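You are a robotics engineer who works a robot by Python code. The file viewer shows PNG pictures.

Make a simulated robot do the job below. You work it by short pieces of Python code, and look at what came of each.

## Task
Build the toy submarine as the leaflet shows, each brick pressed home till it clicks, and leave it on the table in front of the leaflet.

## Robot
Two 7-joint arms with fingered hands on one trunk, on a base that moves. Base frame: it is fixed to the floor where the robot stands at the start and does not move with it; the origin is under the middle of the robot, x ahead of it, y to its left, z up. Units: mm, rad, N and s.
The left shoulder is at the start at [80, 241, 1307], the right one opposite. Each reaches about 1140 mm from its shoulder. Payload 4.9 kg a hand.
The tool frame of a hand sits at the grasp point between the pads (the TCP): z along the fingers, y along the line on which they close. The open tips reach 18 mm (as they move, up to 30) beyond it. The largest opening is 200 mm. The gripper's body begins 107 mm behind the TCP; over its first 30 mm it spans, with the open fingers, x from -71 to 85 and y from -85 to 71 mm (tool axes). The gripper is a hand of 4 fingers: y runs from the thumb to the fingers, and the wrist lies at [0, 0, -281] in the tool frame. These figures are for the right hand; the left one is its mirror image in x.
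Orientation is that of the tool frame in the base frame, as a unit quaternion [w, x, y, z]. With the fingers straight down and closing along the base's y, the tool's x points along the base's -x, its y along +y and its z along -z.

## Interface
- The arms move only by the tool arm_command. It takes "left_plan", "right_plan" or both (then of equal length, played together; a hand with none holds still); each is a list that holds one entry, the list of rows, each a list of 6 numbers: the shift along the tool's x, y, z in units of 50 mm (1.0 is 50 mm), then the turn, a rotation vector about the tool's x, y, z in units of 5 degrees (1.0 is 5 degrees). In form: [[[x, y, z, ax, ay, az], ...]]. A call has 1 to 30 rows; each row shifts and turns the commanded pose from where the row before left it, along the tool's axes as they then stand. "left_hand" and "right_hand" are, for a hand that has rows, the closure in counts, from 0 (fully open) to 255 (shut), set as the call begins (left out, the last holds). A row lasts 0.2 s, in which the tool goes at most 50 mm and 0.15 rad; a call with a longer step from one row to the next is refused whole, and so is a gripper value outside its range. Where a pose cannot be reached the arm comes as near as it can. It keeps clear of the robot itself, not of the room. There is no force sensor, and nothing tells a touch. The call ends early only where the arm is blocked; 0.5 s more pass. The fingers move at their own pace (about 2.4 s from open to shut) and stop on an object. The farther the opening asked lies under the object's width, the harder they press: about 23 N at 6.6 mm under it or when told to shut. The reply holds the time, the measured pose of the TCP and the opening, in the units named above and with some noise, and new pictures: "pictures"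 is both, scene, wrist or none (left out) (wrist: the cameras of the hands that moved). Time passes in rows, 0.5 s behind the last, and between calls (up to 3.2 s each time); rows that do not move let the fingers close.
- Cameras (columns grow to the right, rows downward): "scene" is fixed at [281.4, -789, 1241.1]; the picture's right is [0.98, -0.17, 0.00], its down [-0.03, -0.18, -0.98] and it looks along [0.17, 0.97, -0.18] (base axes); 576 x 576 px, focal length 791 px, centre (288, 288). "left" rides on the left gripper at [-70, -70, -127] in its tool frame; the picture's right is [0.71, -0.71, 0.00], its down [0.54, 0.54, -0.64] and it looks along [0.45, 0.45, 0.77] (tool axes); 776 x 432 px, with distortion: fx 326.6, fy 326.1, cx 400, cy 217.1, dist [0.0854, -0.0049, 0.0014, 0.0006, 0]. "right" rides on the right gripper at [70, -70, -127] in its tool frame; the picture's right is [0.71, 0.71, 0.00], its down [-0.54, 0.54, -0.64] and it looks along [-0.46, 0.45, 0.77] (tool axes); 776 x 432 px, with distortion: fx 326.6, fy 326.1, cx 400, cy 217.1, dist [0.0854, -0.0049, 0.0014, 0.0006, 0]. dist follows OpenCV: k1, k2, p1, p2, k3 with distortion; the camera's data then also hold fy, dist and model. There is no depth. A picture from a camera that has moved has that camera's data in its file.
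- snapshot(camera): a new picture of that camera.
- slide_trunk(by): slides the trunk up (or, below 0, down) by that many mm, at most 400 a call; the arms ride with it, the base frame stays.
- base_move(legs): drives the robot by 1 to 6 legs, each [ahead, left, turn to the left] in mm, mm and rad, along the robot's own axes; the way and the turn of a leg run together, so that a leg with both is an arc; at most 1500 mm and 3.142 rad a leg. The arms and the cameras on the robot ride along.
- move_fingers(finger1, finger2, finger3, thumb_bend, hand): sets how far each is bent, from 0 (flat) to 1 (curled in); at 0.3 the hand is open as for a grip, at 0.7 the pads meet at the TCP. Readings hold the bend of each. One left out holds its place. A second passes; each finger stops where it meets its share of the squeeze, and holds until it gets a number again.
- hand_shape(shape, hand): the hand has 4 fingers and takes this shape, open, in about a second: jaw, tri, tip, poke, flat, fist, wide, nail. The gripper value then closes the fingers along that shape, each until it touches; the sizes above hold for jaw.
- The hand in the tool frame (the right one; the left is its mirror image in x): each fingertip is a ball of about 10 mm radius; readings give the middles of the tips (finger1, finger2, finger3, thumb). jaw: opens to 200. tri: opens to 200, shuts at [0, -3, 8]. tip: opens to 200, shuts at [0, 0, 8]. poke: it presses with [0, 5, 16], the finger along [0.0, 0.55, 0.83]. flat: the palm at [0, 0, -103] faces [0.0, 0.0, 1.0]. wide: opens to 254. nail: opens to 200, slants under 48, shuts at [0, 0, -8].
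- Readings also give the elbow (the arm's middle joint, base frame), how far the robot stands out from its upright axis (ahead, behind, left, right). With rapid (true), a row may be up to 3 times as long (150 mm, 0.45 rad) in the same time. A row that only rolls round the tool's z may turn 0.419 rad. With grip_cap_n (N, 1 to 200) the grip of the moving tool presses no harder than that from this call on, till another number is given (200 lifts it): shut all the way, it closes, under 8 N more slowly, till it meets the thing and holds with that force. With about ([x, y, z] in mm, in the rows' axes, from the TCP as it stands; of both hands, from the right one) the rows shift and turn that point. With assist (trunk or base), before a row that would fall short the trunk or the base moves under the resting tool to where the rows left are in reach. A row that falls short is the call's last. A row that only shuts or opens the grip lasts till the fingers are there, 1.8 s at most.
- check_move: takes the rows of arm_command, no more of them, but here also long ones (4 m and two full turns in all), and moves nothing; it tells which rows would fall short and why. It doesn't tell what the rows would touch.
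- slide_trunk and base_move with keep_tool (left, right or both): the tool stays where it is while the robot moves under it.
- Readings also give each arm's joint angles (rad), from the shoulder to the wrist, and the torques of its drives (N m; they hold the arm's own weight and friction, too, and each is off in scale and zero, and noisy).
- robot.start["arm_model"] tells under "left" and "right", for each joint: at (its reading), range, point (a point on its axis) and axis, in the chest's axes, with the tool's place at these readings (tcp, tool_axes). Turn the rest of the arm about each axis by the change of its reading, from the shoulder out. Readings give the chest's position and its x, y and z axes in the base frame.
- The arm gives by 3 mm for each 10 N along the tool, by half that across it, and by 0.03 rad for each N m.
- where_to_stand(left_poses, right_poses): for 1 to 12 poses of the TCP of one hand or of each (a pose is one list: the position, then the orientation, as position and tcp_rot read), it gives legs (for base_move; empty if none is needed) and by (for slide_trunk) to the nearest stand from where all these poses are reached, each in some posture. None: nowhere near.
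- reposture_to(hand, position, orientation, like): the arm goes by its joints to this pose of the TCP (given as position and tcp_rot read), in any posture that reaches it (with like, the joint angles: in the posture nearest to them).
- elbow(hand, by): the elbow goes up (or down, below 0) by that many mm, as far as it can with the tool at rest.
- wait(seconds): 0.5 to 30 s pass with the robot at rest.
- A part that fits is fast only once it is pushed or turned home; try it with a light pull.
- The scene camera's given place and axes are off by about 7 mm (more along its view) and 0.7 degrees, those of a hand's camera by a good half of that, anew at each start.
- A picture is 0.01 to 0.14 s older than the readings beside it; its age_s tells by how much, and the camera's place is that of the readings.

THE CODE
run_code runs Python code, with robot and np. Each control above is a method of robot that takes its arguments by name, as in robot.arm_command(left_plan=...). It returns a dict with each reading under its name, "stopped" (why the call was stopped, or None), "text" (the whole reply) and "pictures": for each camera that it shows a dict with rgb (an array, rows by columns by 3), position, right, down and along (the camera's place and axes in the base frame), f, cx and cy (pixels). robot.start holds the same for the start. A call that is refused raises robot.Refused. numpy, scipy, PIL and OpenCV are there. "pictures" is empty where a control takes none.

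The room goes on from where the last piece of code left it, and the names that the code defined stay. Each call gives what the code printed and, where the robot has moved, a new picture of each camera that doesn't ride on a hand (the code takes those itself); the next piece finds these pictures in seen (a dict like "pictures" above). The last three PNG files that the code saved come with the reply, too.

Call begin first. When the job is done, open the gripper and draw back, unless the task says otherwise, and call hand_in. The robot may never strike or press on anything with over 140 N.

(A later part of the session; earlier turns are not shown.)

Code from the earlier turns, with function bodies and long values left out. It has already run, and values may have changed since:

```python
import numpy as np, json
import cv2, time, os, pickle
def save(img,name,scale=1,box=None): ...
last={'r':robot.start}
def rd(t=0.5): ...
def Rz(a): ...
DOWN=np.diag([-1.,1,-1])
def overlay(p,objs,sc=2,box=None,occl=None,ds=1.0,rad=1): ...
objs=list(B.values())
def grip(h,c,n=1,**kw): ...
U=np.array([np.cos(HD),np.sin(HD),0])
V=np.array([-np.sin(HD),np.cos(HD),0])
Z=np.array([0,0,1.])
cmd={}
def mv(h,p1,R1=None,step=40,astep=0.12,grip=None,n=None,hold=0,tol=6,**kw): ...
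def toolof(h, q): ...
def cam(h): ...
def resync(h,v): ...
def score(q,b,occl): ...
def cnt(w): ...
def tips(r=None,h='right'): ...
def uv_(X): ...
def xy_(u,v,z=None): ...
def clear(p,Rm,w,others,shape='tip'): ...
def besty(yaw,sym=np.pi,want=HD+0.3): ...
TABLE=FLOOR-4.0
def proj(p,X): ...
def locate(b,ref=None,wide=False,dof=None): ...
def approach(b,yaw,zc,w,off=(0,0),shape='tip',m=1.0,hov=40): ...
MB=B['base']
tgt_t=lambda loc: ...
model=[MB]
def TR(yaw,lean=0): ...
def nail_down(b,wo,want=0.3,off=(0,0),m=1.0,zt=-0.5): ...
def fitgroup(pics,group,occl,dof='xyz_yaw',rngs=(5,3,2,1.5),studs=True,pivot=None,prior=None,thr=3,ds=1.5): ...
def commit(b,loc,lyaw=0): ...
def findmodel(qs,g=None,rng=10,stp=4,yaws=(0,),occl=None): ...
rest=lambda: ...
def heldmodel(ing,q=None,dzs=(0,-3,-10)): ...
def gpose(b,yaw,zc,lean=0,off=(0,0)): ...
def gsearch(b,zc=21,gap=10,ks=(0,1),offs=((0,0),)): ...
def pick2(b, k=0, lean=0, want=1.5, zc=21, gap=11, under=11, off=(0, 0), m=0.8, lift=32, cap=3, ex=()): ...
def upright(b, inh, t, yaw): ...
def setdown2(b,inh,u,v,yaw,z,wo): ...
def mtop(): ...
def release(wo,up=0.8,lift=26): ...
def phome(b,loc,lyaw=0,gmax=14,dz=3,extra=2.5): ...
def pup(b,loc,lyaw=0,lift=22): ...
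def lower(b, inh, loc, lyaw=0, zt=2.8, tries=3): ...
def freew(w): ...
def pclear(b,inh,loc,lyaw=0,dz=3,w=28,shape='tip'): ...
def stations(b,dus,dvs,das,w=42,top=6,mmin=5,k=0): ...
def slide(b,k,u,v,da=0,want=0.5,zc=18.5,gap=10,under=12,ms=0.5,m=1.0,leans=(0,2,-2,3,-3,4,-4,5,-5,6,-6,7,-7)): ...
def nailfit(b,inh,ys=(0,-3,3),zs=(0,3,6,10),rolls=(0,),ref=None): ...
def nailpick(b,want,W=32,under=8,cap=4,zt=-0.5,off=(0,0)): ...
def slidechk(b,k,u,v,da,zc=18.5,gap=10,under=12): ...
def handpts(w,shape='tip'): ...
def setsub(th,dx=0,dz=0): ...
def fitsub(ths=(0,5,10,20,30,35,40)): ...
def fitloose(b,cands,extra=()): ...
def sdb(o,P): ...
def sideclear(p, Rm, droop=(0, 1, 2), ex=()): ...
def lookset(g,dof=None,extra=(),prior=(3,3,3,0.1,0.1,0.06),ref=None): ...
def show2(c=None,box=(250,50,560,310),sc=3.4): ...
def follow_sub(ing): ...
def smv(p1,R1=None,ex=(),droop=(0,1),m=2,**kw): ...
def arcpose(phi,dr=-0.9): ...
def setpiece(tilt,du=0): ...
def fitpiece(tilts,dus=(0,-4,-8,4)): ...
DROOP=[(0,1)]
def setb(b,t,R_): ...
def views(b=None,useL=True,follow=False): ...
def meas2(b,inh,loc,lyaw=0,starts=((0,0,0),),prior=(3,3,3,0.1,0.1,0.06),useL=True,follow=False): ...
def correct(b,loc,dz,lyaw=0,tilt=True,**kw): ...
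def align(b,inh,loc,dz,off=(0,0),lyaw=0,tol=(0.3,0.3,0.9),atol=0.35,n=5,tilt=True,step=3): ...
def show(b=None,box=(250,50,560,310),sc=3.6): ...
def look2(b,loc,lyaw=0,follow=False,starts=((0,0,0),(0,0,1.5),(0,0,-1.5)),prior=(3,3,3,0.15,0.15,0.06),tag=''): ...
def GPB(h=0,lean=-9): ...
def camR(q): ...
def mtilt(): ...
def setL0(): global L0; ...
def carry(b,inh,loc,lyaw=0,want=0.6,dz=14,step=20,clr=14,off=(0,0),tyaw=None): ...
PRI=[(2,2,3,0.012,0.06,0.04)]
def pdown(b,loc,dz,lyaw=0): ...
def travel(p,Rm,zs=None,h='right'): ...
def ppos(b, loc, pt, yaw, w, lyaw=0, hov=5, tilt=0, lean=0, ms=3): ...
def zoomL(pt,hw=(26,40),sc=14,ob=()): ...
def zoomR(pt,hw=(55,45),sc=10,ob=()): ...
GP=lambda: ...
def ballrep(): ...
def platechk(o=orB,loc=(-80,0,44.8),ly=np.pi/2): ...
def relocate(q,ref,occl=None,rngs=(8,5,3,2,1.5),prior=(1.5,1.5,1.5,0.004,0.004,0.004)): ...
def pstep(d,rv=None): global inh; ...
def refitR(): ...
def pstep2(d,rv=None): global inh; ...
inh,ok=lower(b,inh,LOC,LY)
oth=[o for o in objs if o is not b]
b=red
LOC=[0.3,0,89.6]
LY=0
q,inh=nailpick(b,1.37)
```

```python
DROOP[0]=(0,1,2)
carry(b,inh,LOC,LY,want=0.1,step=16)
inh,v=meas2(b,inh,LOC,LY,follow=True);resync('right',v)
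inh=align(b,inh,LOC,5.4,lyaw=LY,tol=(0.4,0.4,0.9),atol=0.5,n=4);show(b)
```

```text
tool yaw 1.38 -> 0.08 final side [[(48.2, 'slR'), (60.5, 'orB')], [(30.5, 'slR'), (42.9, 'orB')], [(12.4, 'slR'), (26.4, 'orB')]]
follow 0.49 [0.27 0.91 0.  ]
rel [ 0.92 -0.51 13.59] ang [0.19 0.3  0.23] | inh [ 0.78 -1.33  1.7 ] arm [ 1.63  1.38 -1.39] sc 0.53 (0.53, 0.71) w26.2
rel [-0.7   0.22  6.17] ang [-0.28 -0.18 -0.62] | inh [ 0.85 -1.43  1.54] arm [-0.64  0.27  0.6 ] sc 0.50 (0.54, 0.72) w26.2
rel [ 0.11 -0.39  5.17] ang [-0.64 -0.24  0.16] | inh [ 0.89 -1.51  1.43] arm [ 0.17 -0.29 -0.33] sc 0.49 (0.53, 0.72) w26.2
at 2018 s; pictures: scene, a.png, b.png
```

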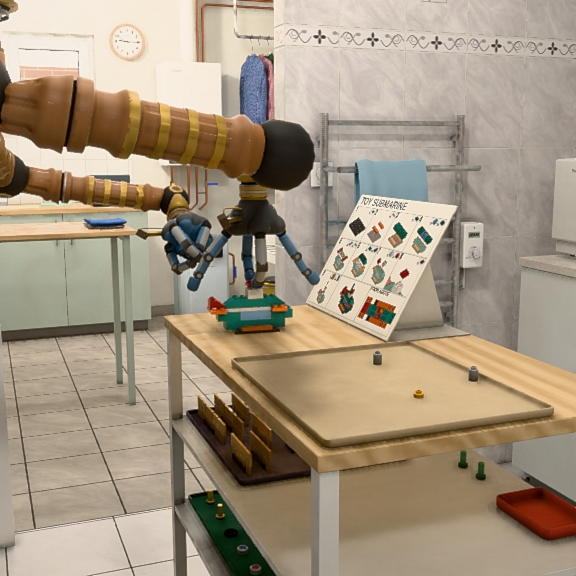

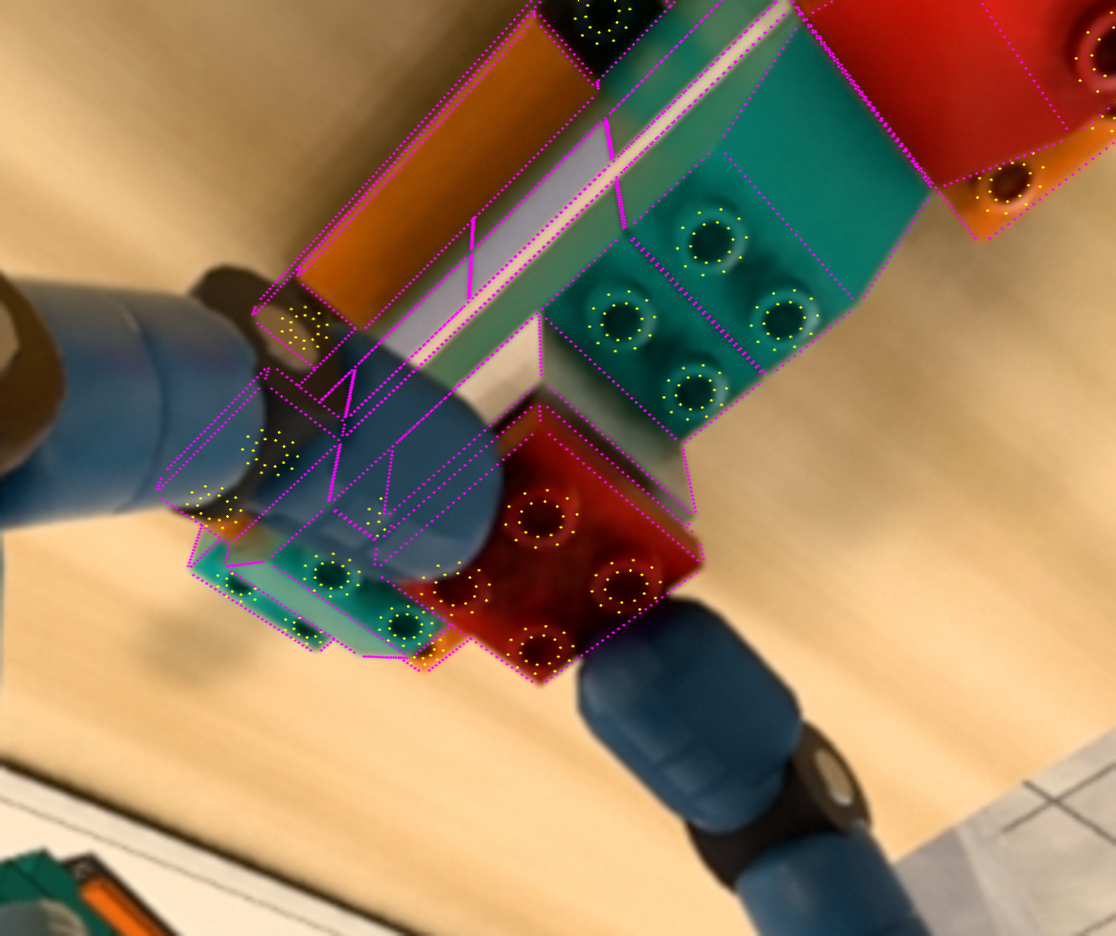

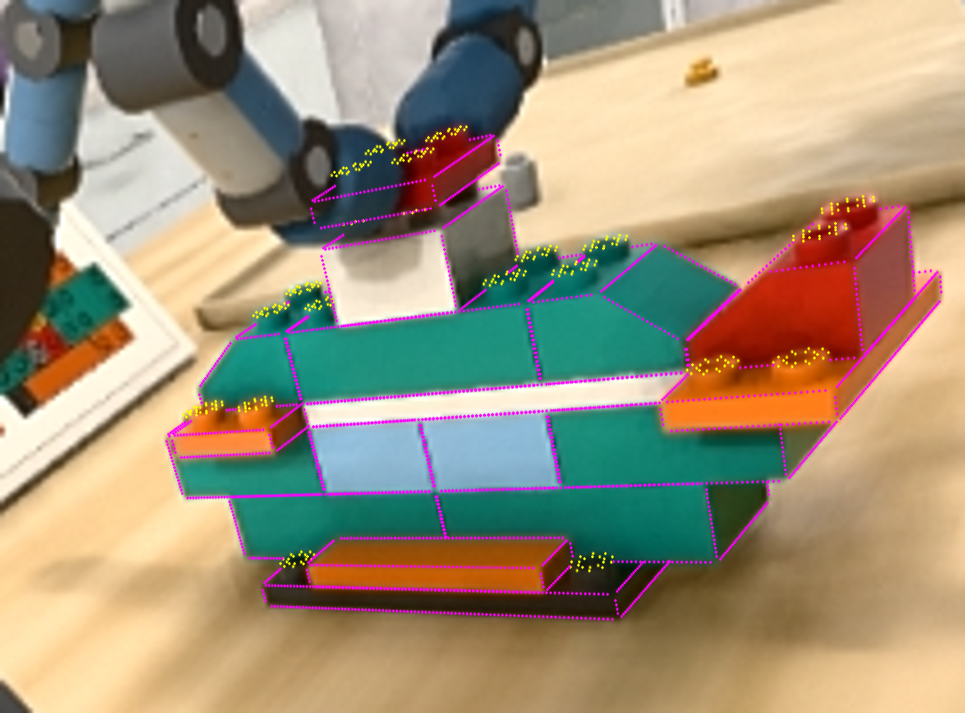

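```python
inh,ok=lower(b,inh,LOC,LY,zt=3.0);print(ok)
if ok:
    release(45,up=0.4);look2(b,LOC,LY,prior=PRI[0],tag='rel')
show(b)
```

```text
rel [-0.29 -0.39  3.8 ] ang [-0.52 -0.22  0.08] | inh [ 0.86 -1.46  1.49] arm [-0.28 -0.46  0.86] sc 0.49 (0.54, 0.72) w26.2
True
rel tcp 121.1 give [-0.22  0.4   0.63] rel [-0.13 -0.26  3.85] ang [-0.18 -0.24 -0.02] sc 0.59 (0.56, 0.72) 2023.5 w46.5 | 32.4,-7.9  -32.4,-7.7
at 2024 s; pictures: scene, a.png, b.png
```

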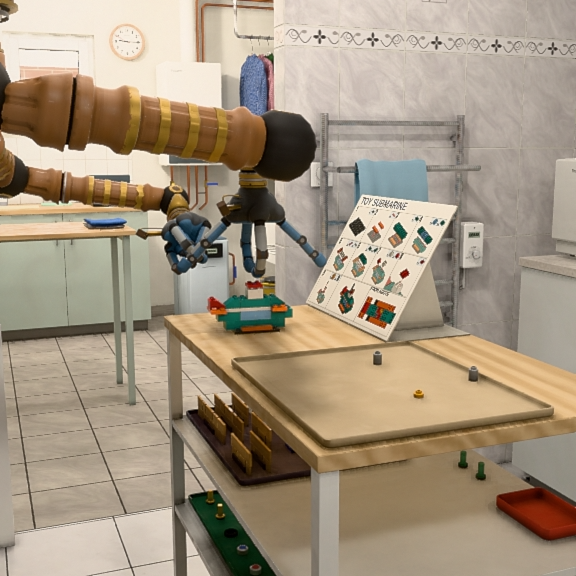

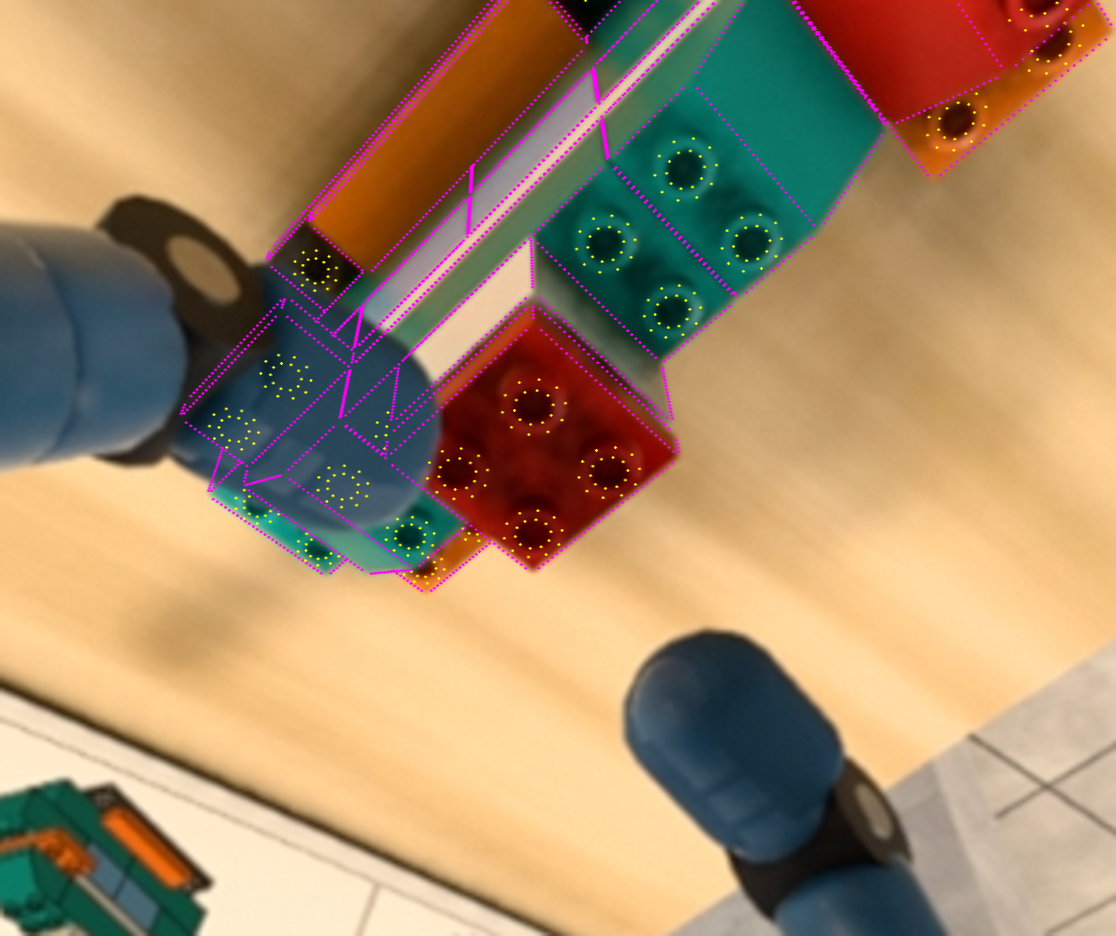

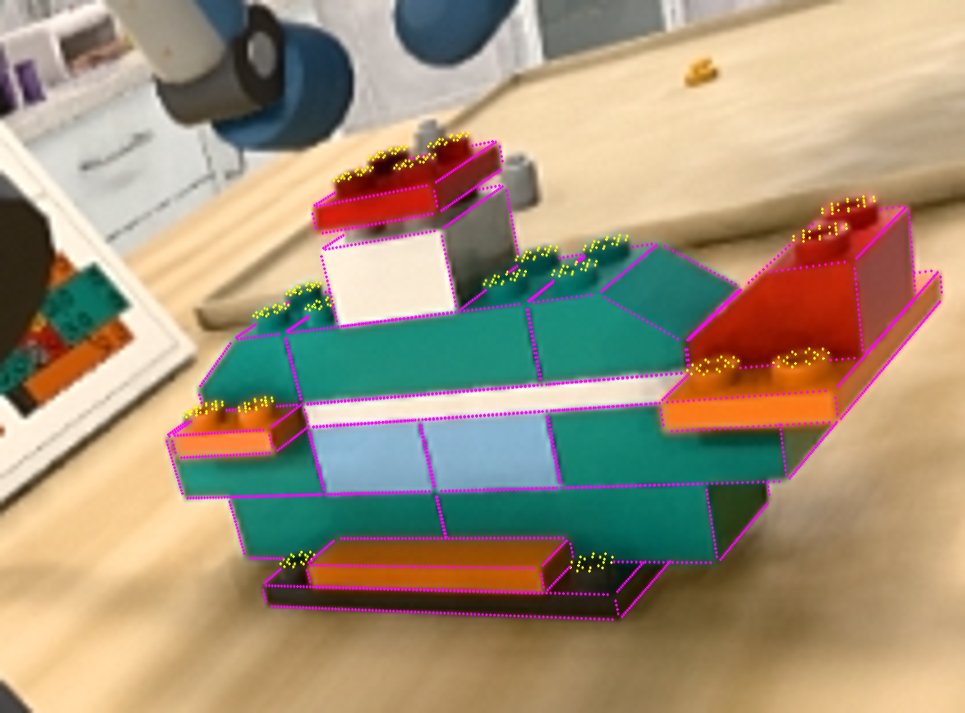

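```python
mv('right',cmd['right'][0]+[0,0,22],step=10)
ppos(b,LOC,[0.3,0,89.6+3.6+6.4+3.5],0.45,0,lyaw=LY)
print(phome(b,LOC,LY,gmax=10,dz=2.5));show(b)
```

```text
side [[(66.5, 'slR'), (76.2, 'orB')], [(49.7, 'slR'), (59.8, 'orB')], [(34.7, 'slR'), (46.2, 'orB')]]
follow 0.53 [ 0.35 -0.61  0.  ]
over tcp 130.0 give [0.36 0.2  0.57] rel [ 0.52 -0.16  3.81] ang [ 0.28 -0.79  0.06] sc 0.59 (0.57, 0.71) 2035.0 w0.1 | 8.0,8.4  -6.3,7.7 
near tcp 124.9 give [-0.26 -0.77 -0.46] rel [ 0.51 -0.14  3.84] ang [ 0.51 -0.81 -0.25] sc 0.65 (0.58, 0.71) 2035.9 w0.1 | 8.0,8.4  -6.3,7.7 
press tcp 120.8 give [0.1  0.12 1.87] rel [0.42 0.04 3.43] ang [ 0.46 -0.15 -0.45] sc 0.56 (0.59, 0.72) 2037.7 w0.1 | 8.0,8.4  -6.3,7.7 
press tcp 120.0 give [0.28 0.17 3.6 ] rel [0.2  0.06 3.03] ang [ 0.46  0.7  -0.51] sc 0.57 (0.58, 0.71) 2038.6 w0.1 | 8.0,8.4  -6.3,7.7 
press tcp 119.0 give [ 0.13 -0.38  5.05] rel [ 0.3  -1.01  2.52] ang [ 0.7   0.19 -0.86] sc 0.48 (0.58, 0.72) 2039.5 w0.1 | 7.7,8.1  -6.3,7.7 
press tcp 117.2 give [ 0.27 -0.21  5.81] rel [ 0.36 -0.05  0.35] ang [ 0.76 -0.23 -0.02] sc 0.51 (0.58, 0.71) 2040.4 w0.1 | 8.0,7.6  -6.3,7.7 
press tcp 116.7 give [ 0.2  -0.34  7.83] rel [ 0.28  0.04 -0.02] ang [ 0.59  0.05 -0.44] sc 0.50 (0.58, 0.71) 2041.3 w0.1 | 8.0,7.6  -6.3,7.7 
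True
at 2041 s; pictures: scene, a.png, b.png
```

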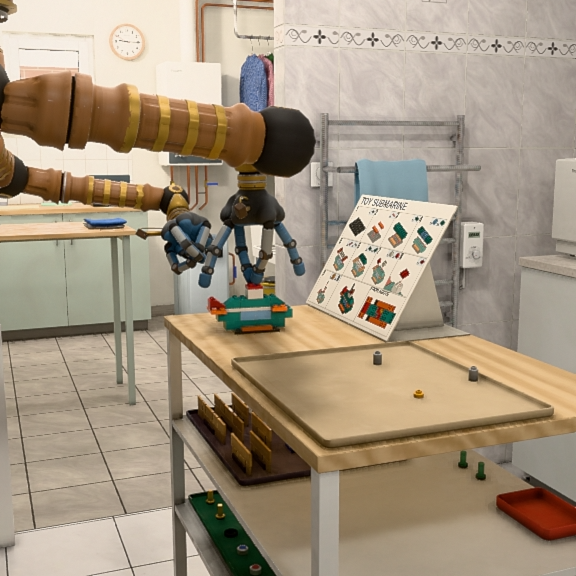

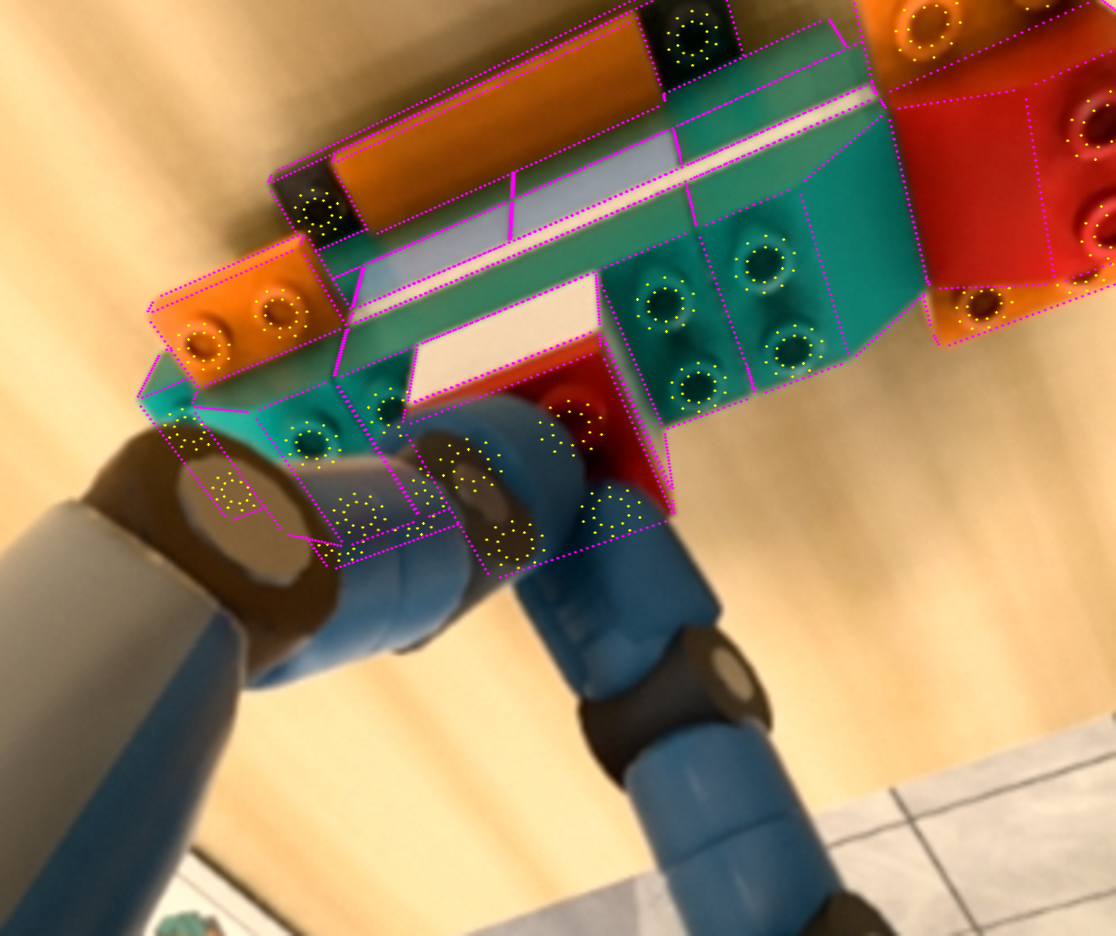

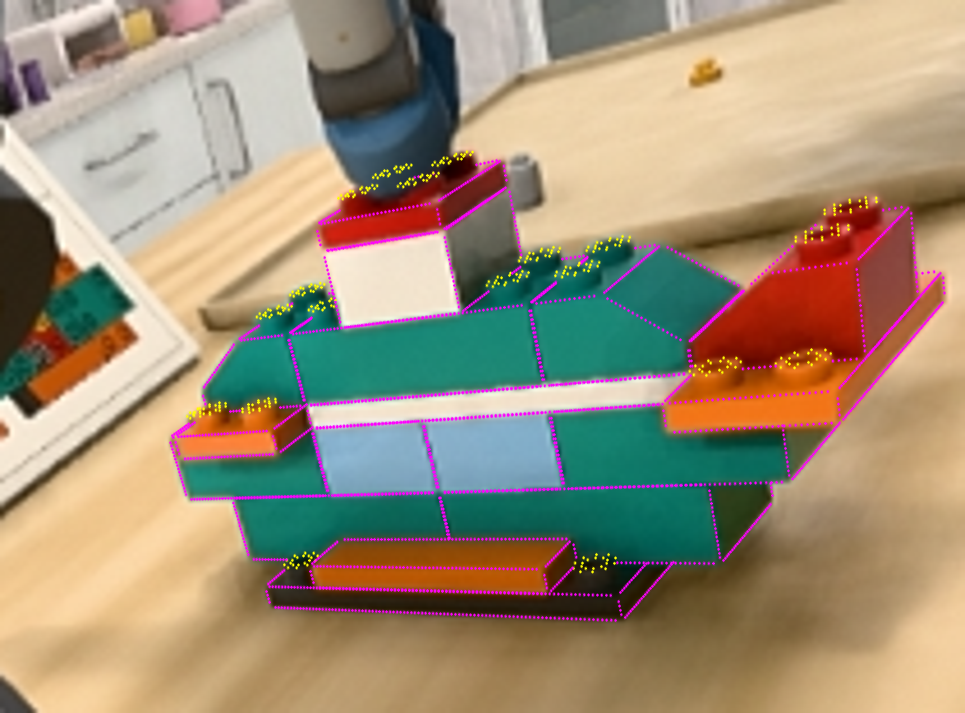

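```python
pup(b,LOC,LY);commit(b,[0.45,0,89.6],LY)
mv('right',cmd['right'][0]+[0,0,25],step=12);freew(150)
print(uv_(cmd['right'][0]),cmd['right'][0][2]-TABLE)
# look at the leaflet from the right-hand camera
q=cam('right')
def leafview(q,v0=470,v1=910,s0=0,s1=330,sc=2.6):
    vv,ss=np.meshgrid(np.arange(v1,v0,-1/sc),np.arange(s1,s0,-1/sc))
    P=xy_(358,0,TABLE)+vv[...,None]*V+ss[...,None]*(U*0.5+Z*0.866)
    px=proj(q,P.reshape(-1,3)).reshape(*vv.shape,2).astype(np.float32)
    return cv2.remap(np.array(q['rgb']),px[...,0],px[...,1],cv2.INTER_CUBIC)
save(leafview(q),'a.png');save(np.array(q['rgb']),'b.png')
```

```text
follow 0.55 [-1.34  0.48  0.  ]
free tcp 141.9 give [-0.66  0.37  0.22] rel [ 0.31 -0.03  0.13] ang [-0.29 -0.82  0.01] sc 0.62 (0.56, 0.72) 2044.0 w0.1 | 8.0,7.6  -6.3,7.7 
[148.96 685.32] 166.73190823285688
at 2050 s; pictures: scene, a.png, b.png
```

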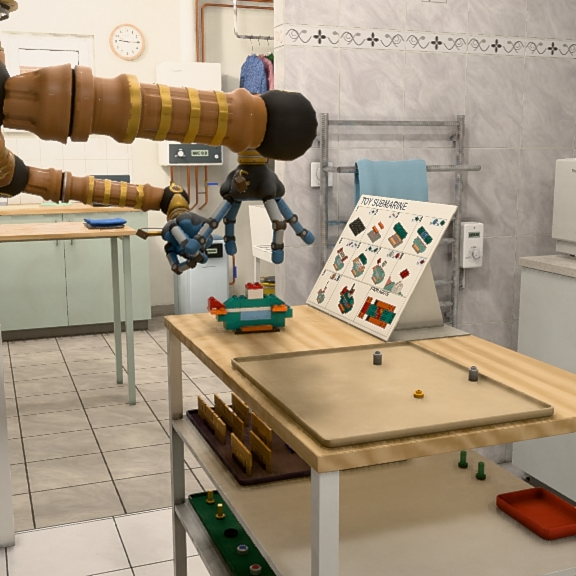

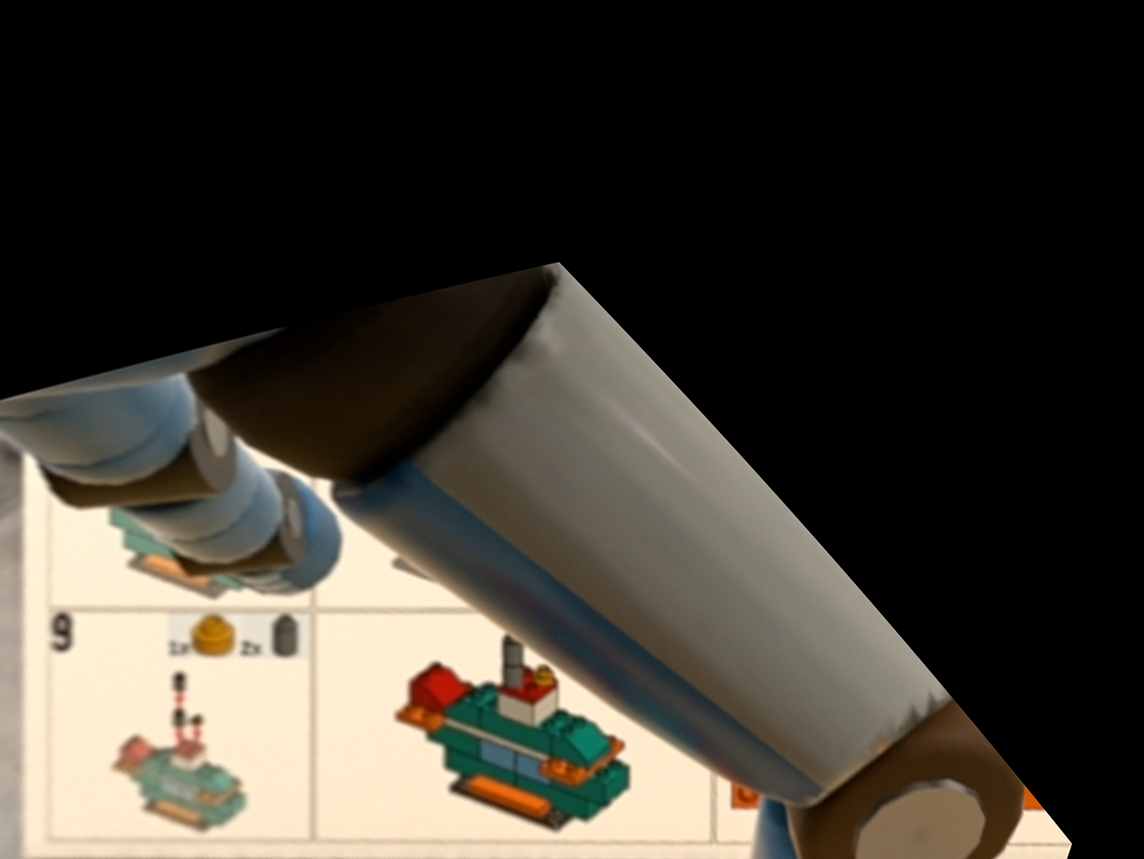

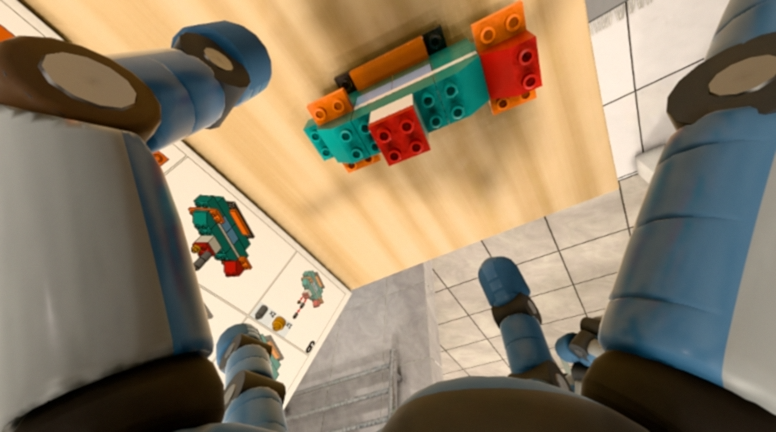

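```python
smv(xy_(170,560,TABLE+160),TR(-0.3),droop=(0,1,2),step=25)
q=cam('right');save(leafview(q,v0=470,v1=760,s1=200,sc=4),'a.png');save(np.array(q['rgb']),'b.png')
```

```text
at 2052 s; pictures: scene, a.png, b.png
```

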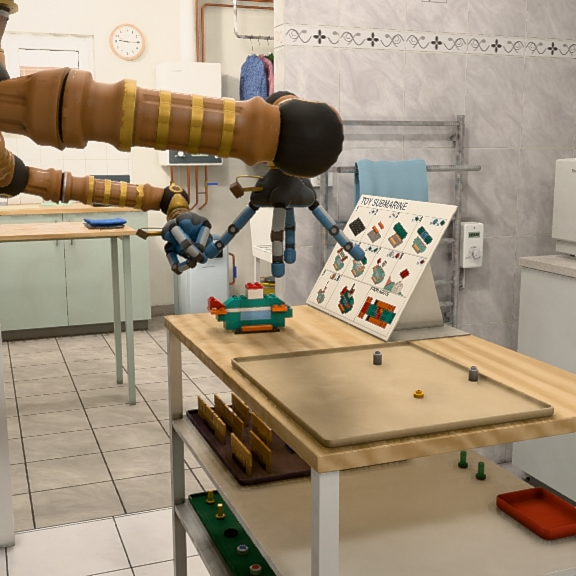

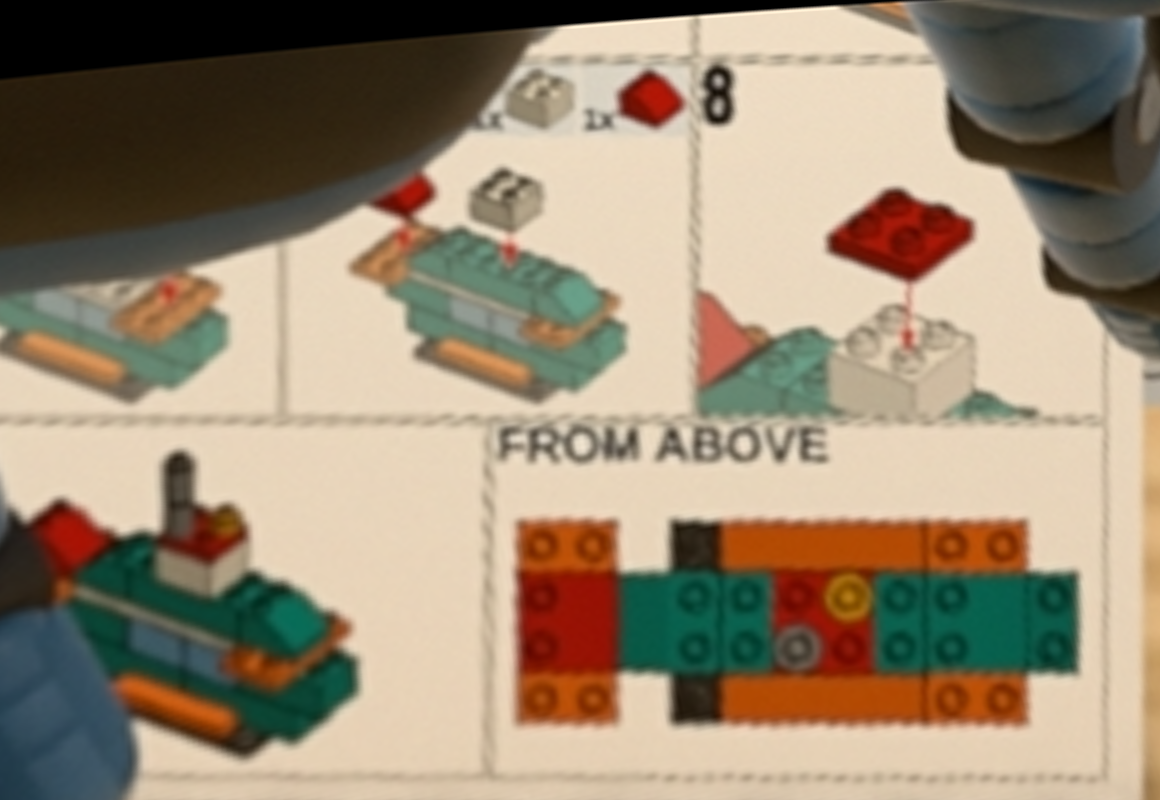

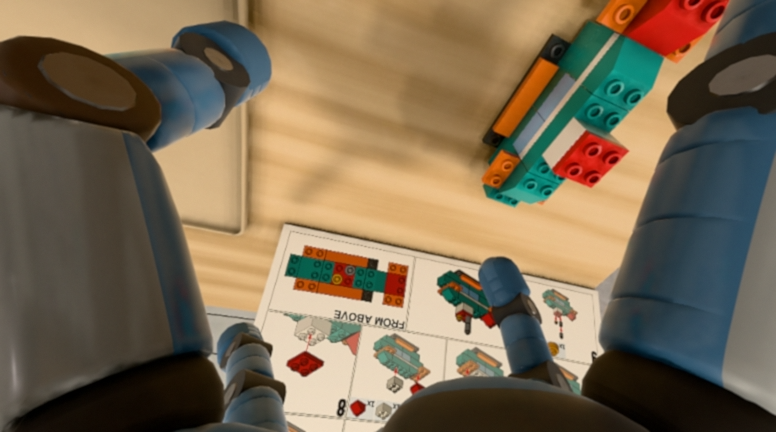

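```python
b=yel;LOC=[8.45,8,96];LY=0
b.R=Rz(0.8)
pg,Rg,ref,inh0=nail_down(b,26,want=0.8,zt=-0.5)
q=cam('right');save(overlay(q,[b],sc=6,box=(310,110,500,270)),'a.png');print([o.name for o in ref])
```

```text
approach yel d [ 0.17 -0.07  0.  ] rot [0. 0. 0.] n 53 med 0.25 sc 0.56 sd [0.15 0.18 0.   0.   0.   0.  ] arm [-1.24 -0.53  2.21 -0.13 -0.13  0.03]
clear [(79.9, 'rim'), (13.3, 'rim')]
down [ 0.32 -0.25  0.32  0.02  0.01 -0.02] [ 0.77 -0.29 -0.18] [-0.02  0.01  0.02] 2066.0 w26.4 | 23.7,-8.2  -22.3,-7.9 | side 144,-11 -143,-11
['gA', 'gB']
at 2066 s; pictures: scene, a.png
```

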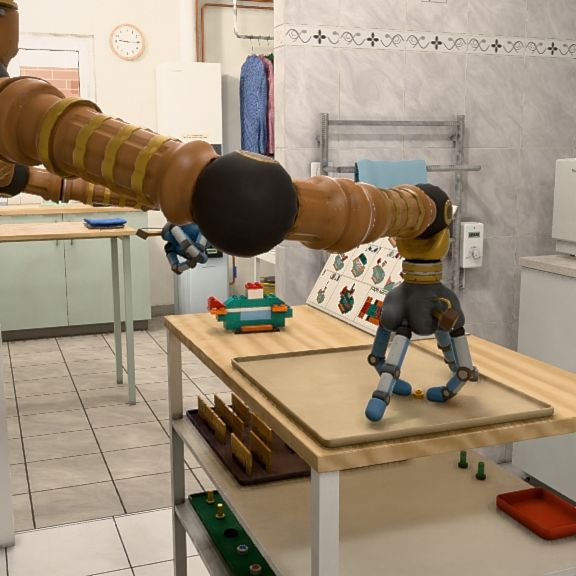

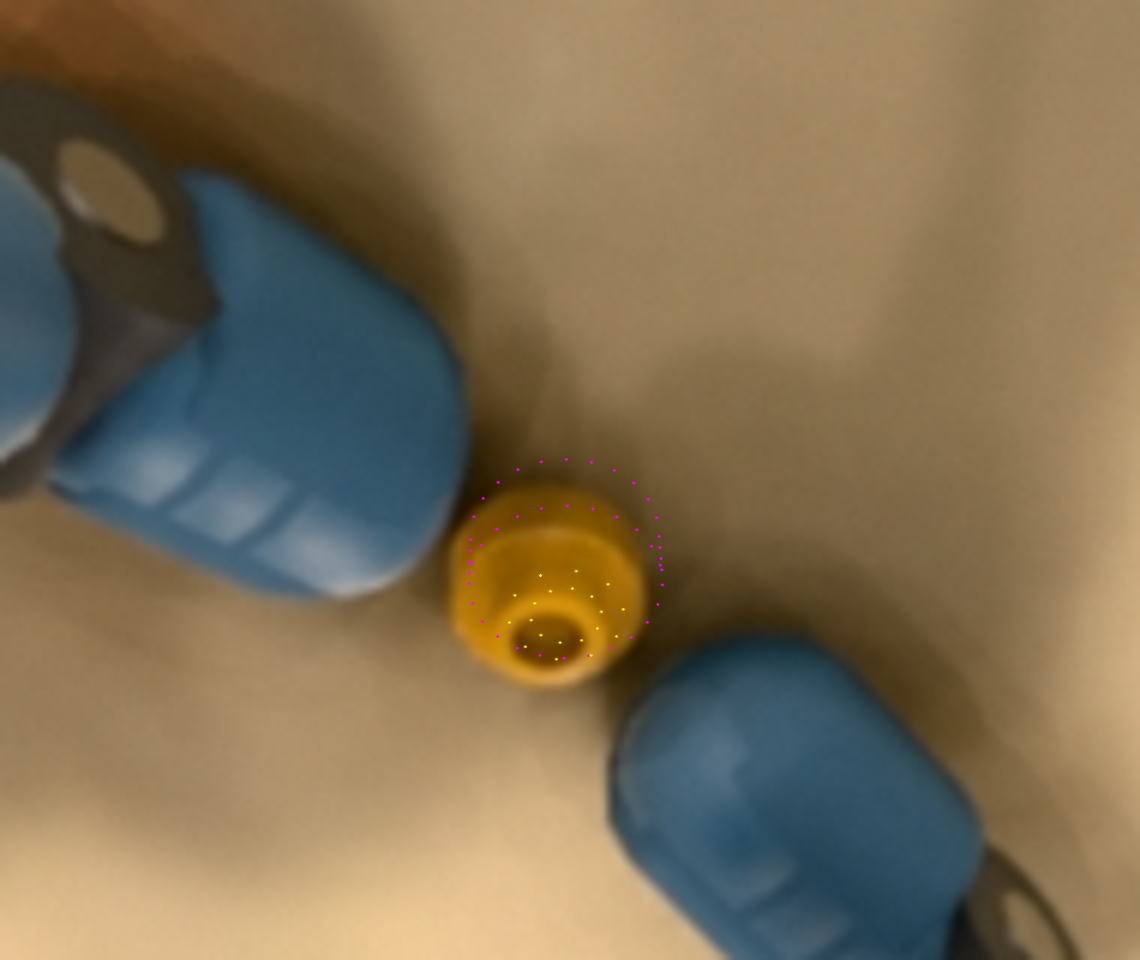

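```python
def tipdraw(q,ob,box=(310,110,500,270),sc=6):
    im=np.array(overlay(q,ob,sc=sc,box=box)).copy();tp,tR=toolof('right',q);t=np.array(last['r']['right_fingertips'])
    for i in (1,3):
        c=tp+tR@np.array([0,t[i,1],t[i,2]]);d=c-np.array(q['position']);d/=np.linalg.norm(d);e1=np.cross(d,[0,0,1.]);e1/=np.linalg.norm(e1);e2=np.cross(d,e1)
        P=np.array([c+10*(np.cos(a)*e1+np.sin(a)*e2) for a in np.linspace(0,2*np.pi,48)]+[c])
        for p_ in proj(q,P): cv2.circle(im,(int((p_[0]+.5-box[0])*sc),int((p_[1]+.5-box[1])*sc)),2,(0,255,0),-1)
    return im
q,f,v=locate(b,ref);tp,tR=toolof('right',q);inh0=(tR.T@(b.t-tp),tR.T@b.R);print(inh0[0],f['score'])
save(tipdraw(q,[b]),'a.png')
```

```text
[ 0.68 -0.21 -0.01] 0.6077547444577329
at 2066 s; pictures: a.png
```

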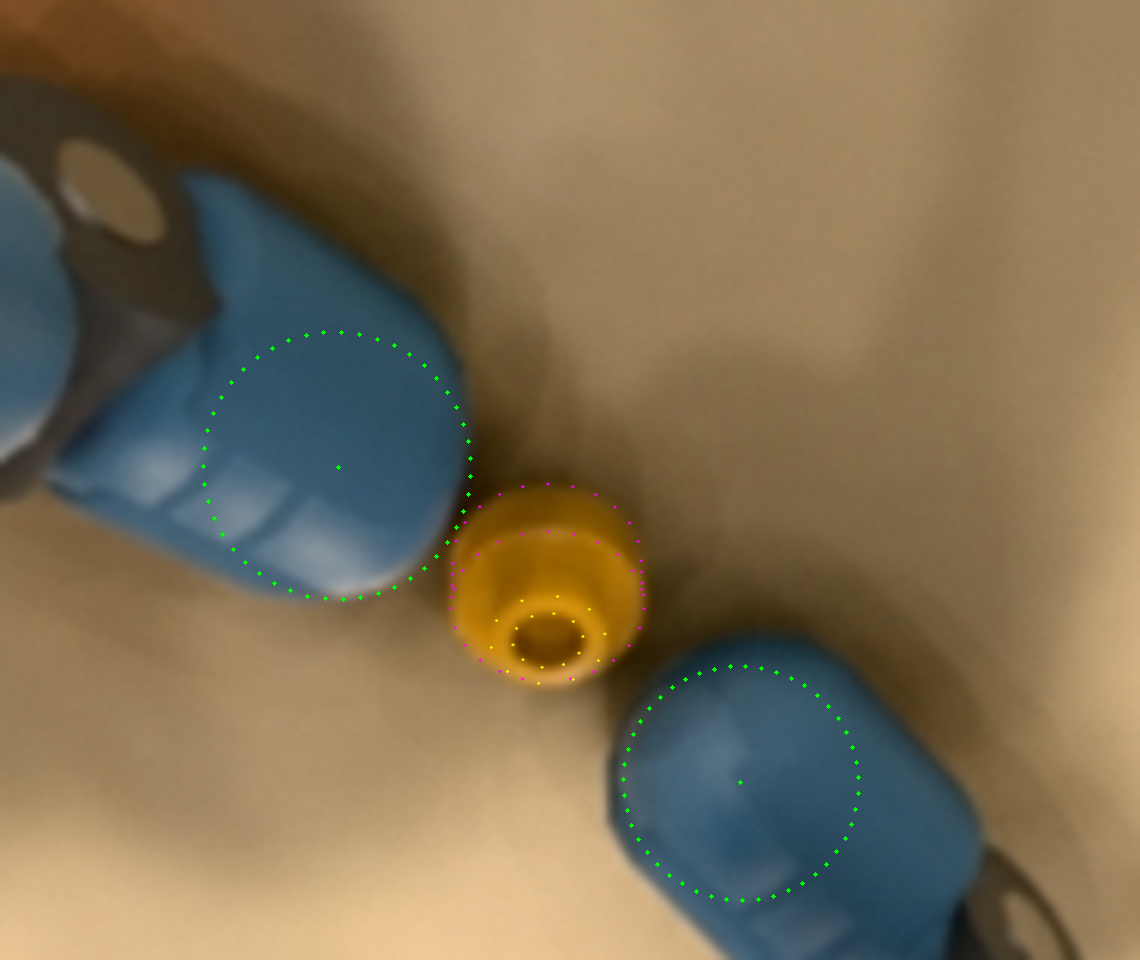

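```python
grip('right',cnt(8),2,grip_cap_n=4);print(tips());rd();rd();print(tips())
q=cam('right');save(overlay(q,[],sc=6,box=(310,110,500,270)),'b.png')
mv('right',pg+[0,0,10],step=4)
q,inh,s=nailfit(b,inh0,zs=(0,2,5,10),ys=(0,-1.5))
save(tipdraw(q,[b]),'a.png')
```

```text
2067.1 w13.1 | 15.9,-9.1  -13.8,-8.8 | side 139,-8 -138,-6
2068.2 w12.2 | 15.4,-9.3  -13.8,-8.8 | side 135,-4 -137,-5
sc 0.62 [-0.35  0.88  4.62] [-3.36  1.8   0.21] over floor 5.9 2069.3 w11.8 | 15.4,-9.3  -13.8,-8.8 | side 128,-1 -128,0
at 2069 s; pictures: scene, b.png, a.png
```

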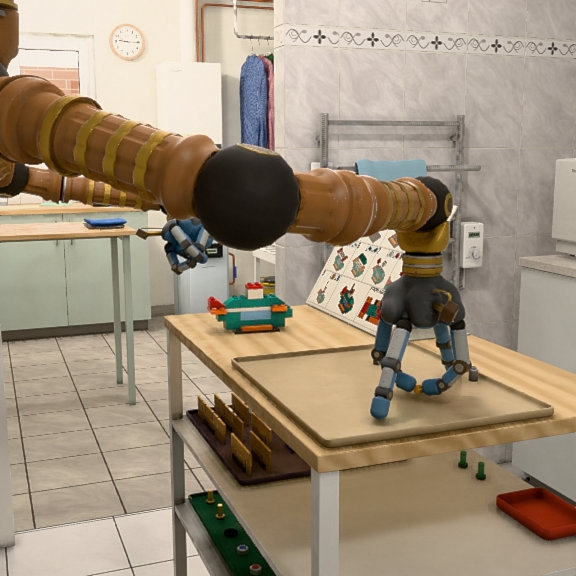

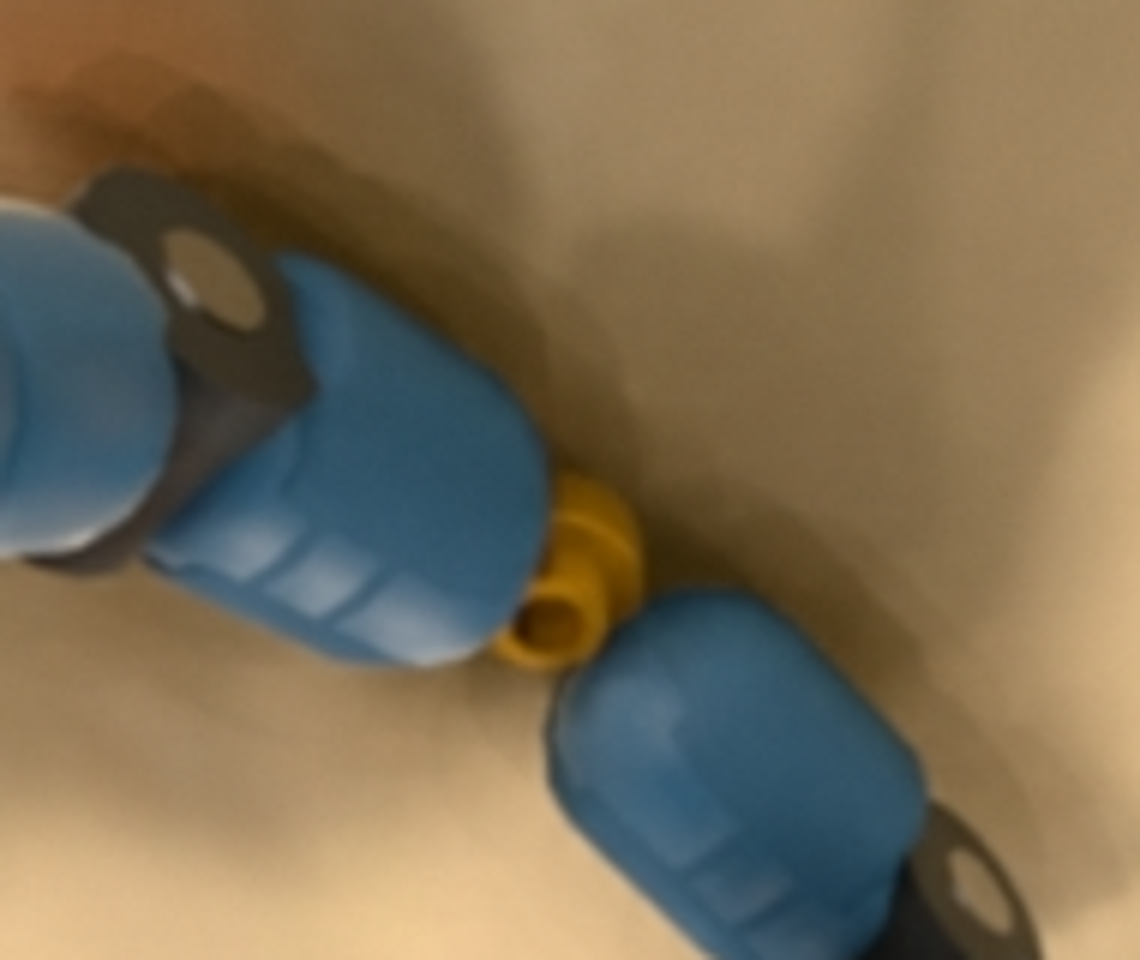

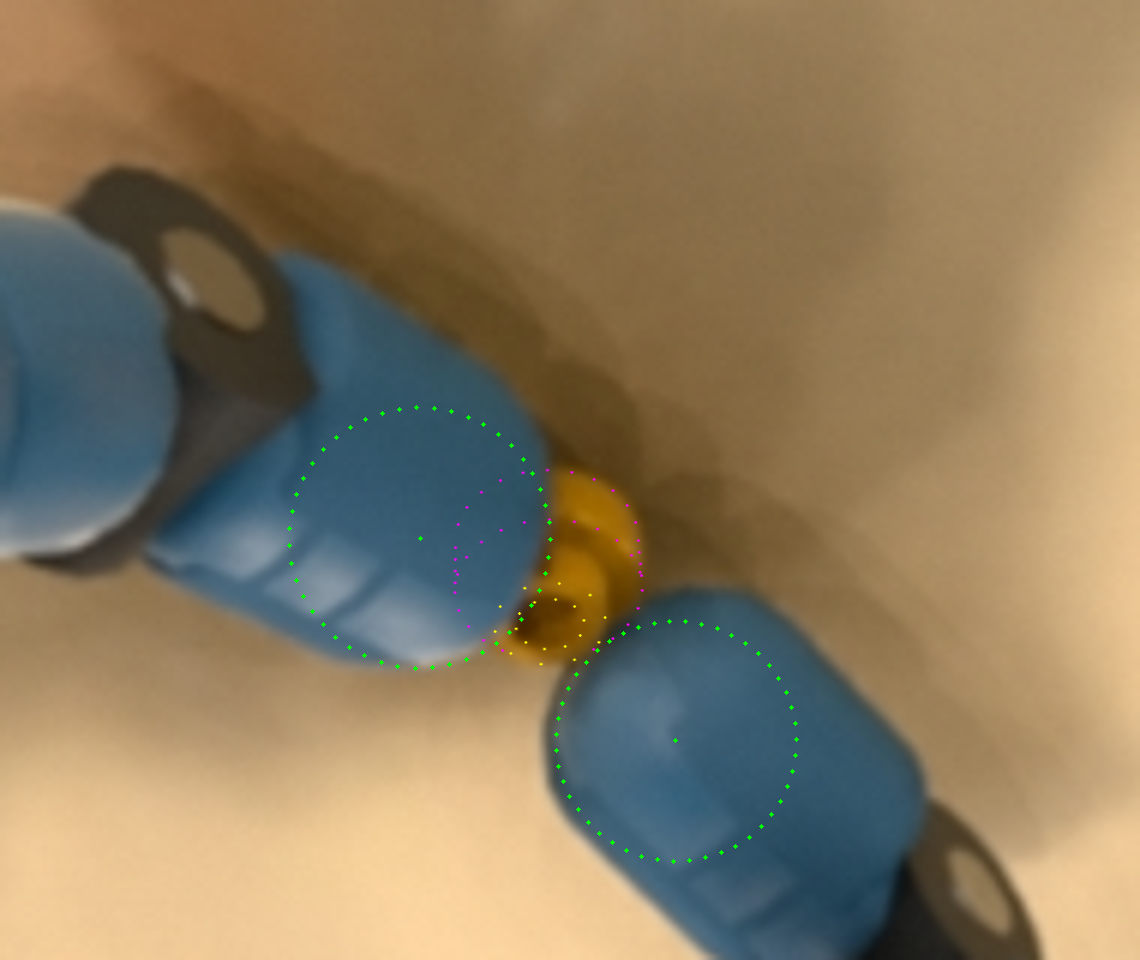

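```python
inh=(np.array([0.95,-0.4,2.2]),inh0[1])
mv('right',pg+[0,0,45],step=6);print(tips())
q=cam('right');tp,tR=toolof('right',q);b.t=tp+tR@inh[0];b.R=tR@inh[1]
f=fitgroup([q],[b],[b],'all',prior=(2,2,0.3,0.02,0.02,0.01),rngs=(4,2.5,1.5,1.5));s=score(q,b,[b]);print(s,tR.T@(b.t-tp))
save(tipdraw(q,[b]),'c.png')
assert s>0.4
carry(b,inh,LOC,LY,want=MB.yaw+np.pi/4,step=14,dz=13)
def showT(b,c=(0,0,104)):
    oc=list(dict.fromkeys(model+[b]));q=last['qs'][0];L=last['L'];p_=proj(q,[tgt_t(c)])[0]
    save(overlay(q,oc,sc=6.5,box=(p_[0]-80,p_[1]-65,p_[0]+80,p_[1]+65)),'a.png');save(zoomL(c,hw=(38,44),sc=11,ob=oc),'b.png')
inh,v=meas2(b,inh,LOC,LY,follow=True,prior=(3,3,3,0.05,0.05,0.01));resync('right',v);showT(b)
```

```text
2071.1 w11.8 | 15.4,-9.3  -13.8,-8.8 | side 128,-1 -128,0
0.6025020744033471 [ 0.6  -0.28  2.2 ]
tool yaw 0.80 -> 0.87 final side [[(73.3, 'orB'), (76.0, 'slR')], [(58.6, 'orB'), (62.6, 'slR')], [(44.4, 'orB'), (49.1, 'slR')]]
follow 0.58 [1.78 0.96 0.  ]
rel [ 0.73  1.73 14.26] ang [-0.38  1.    0.  ] | inh [ 1.02 -0.57  2.24] arm [2.28 2.92 1.3 ] sc 0.43 (0.61, 0.72) w10.4
at 2084 s; pictures: scene, c.png, a.png, b.png
```

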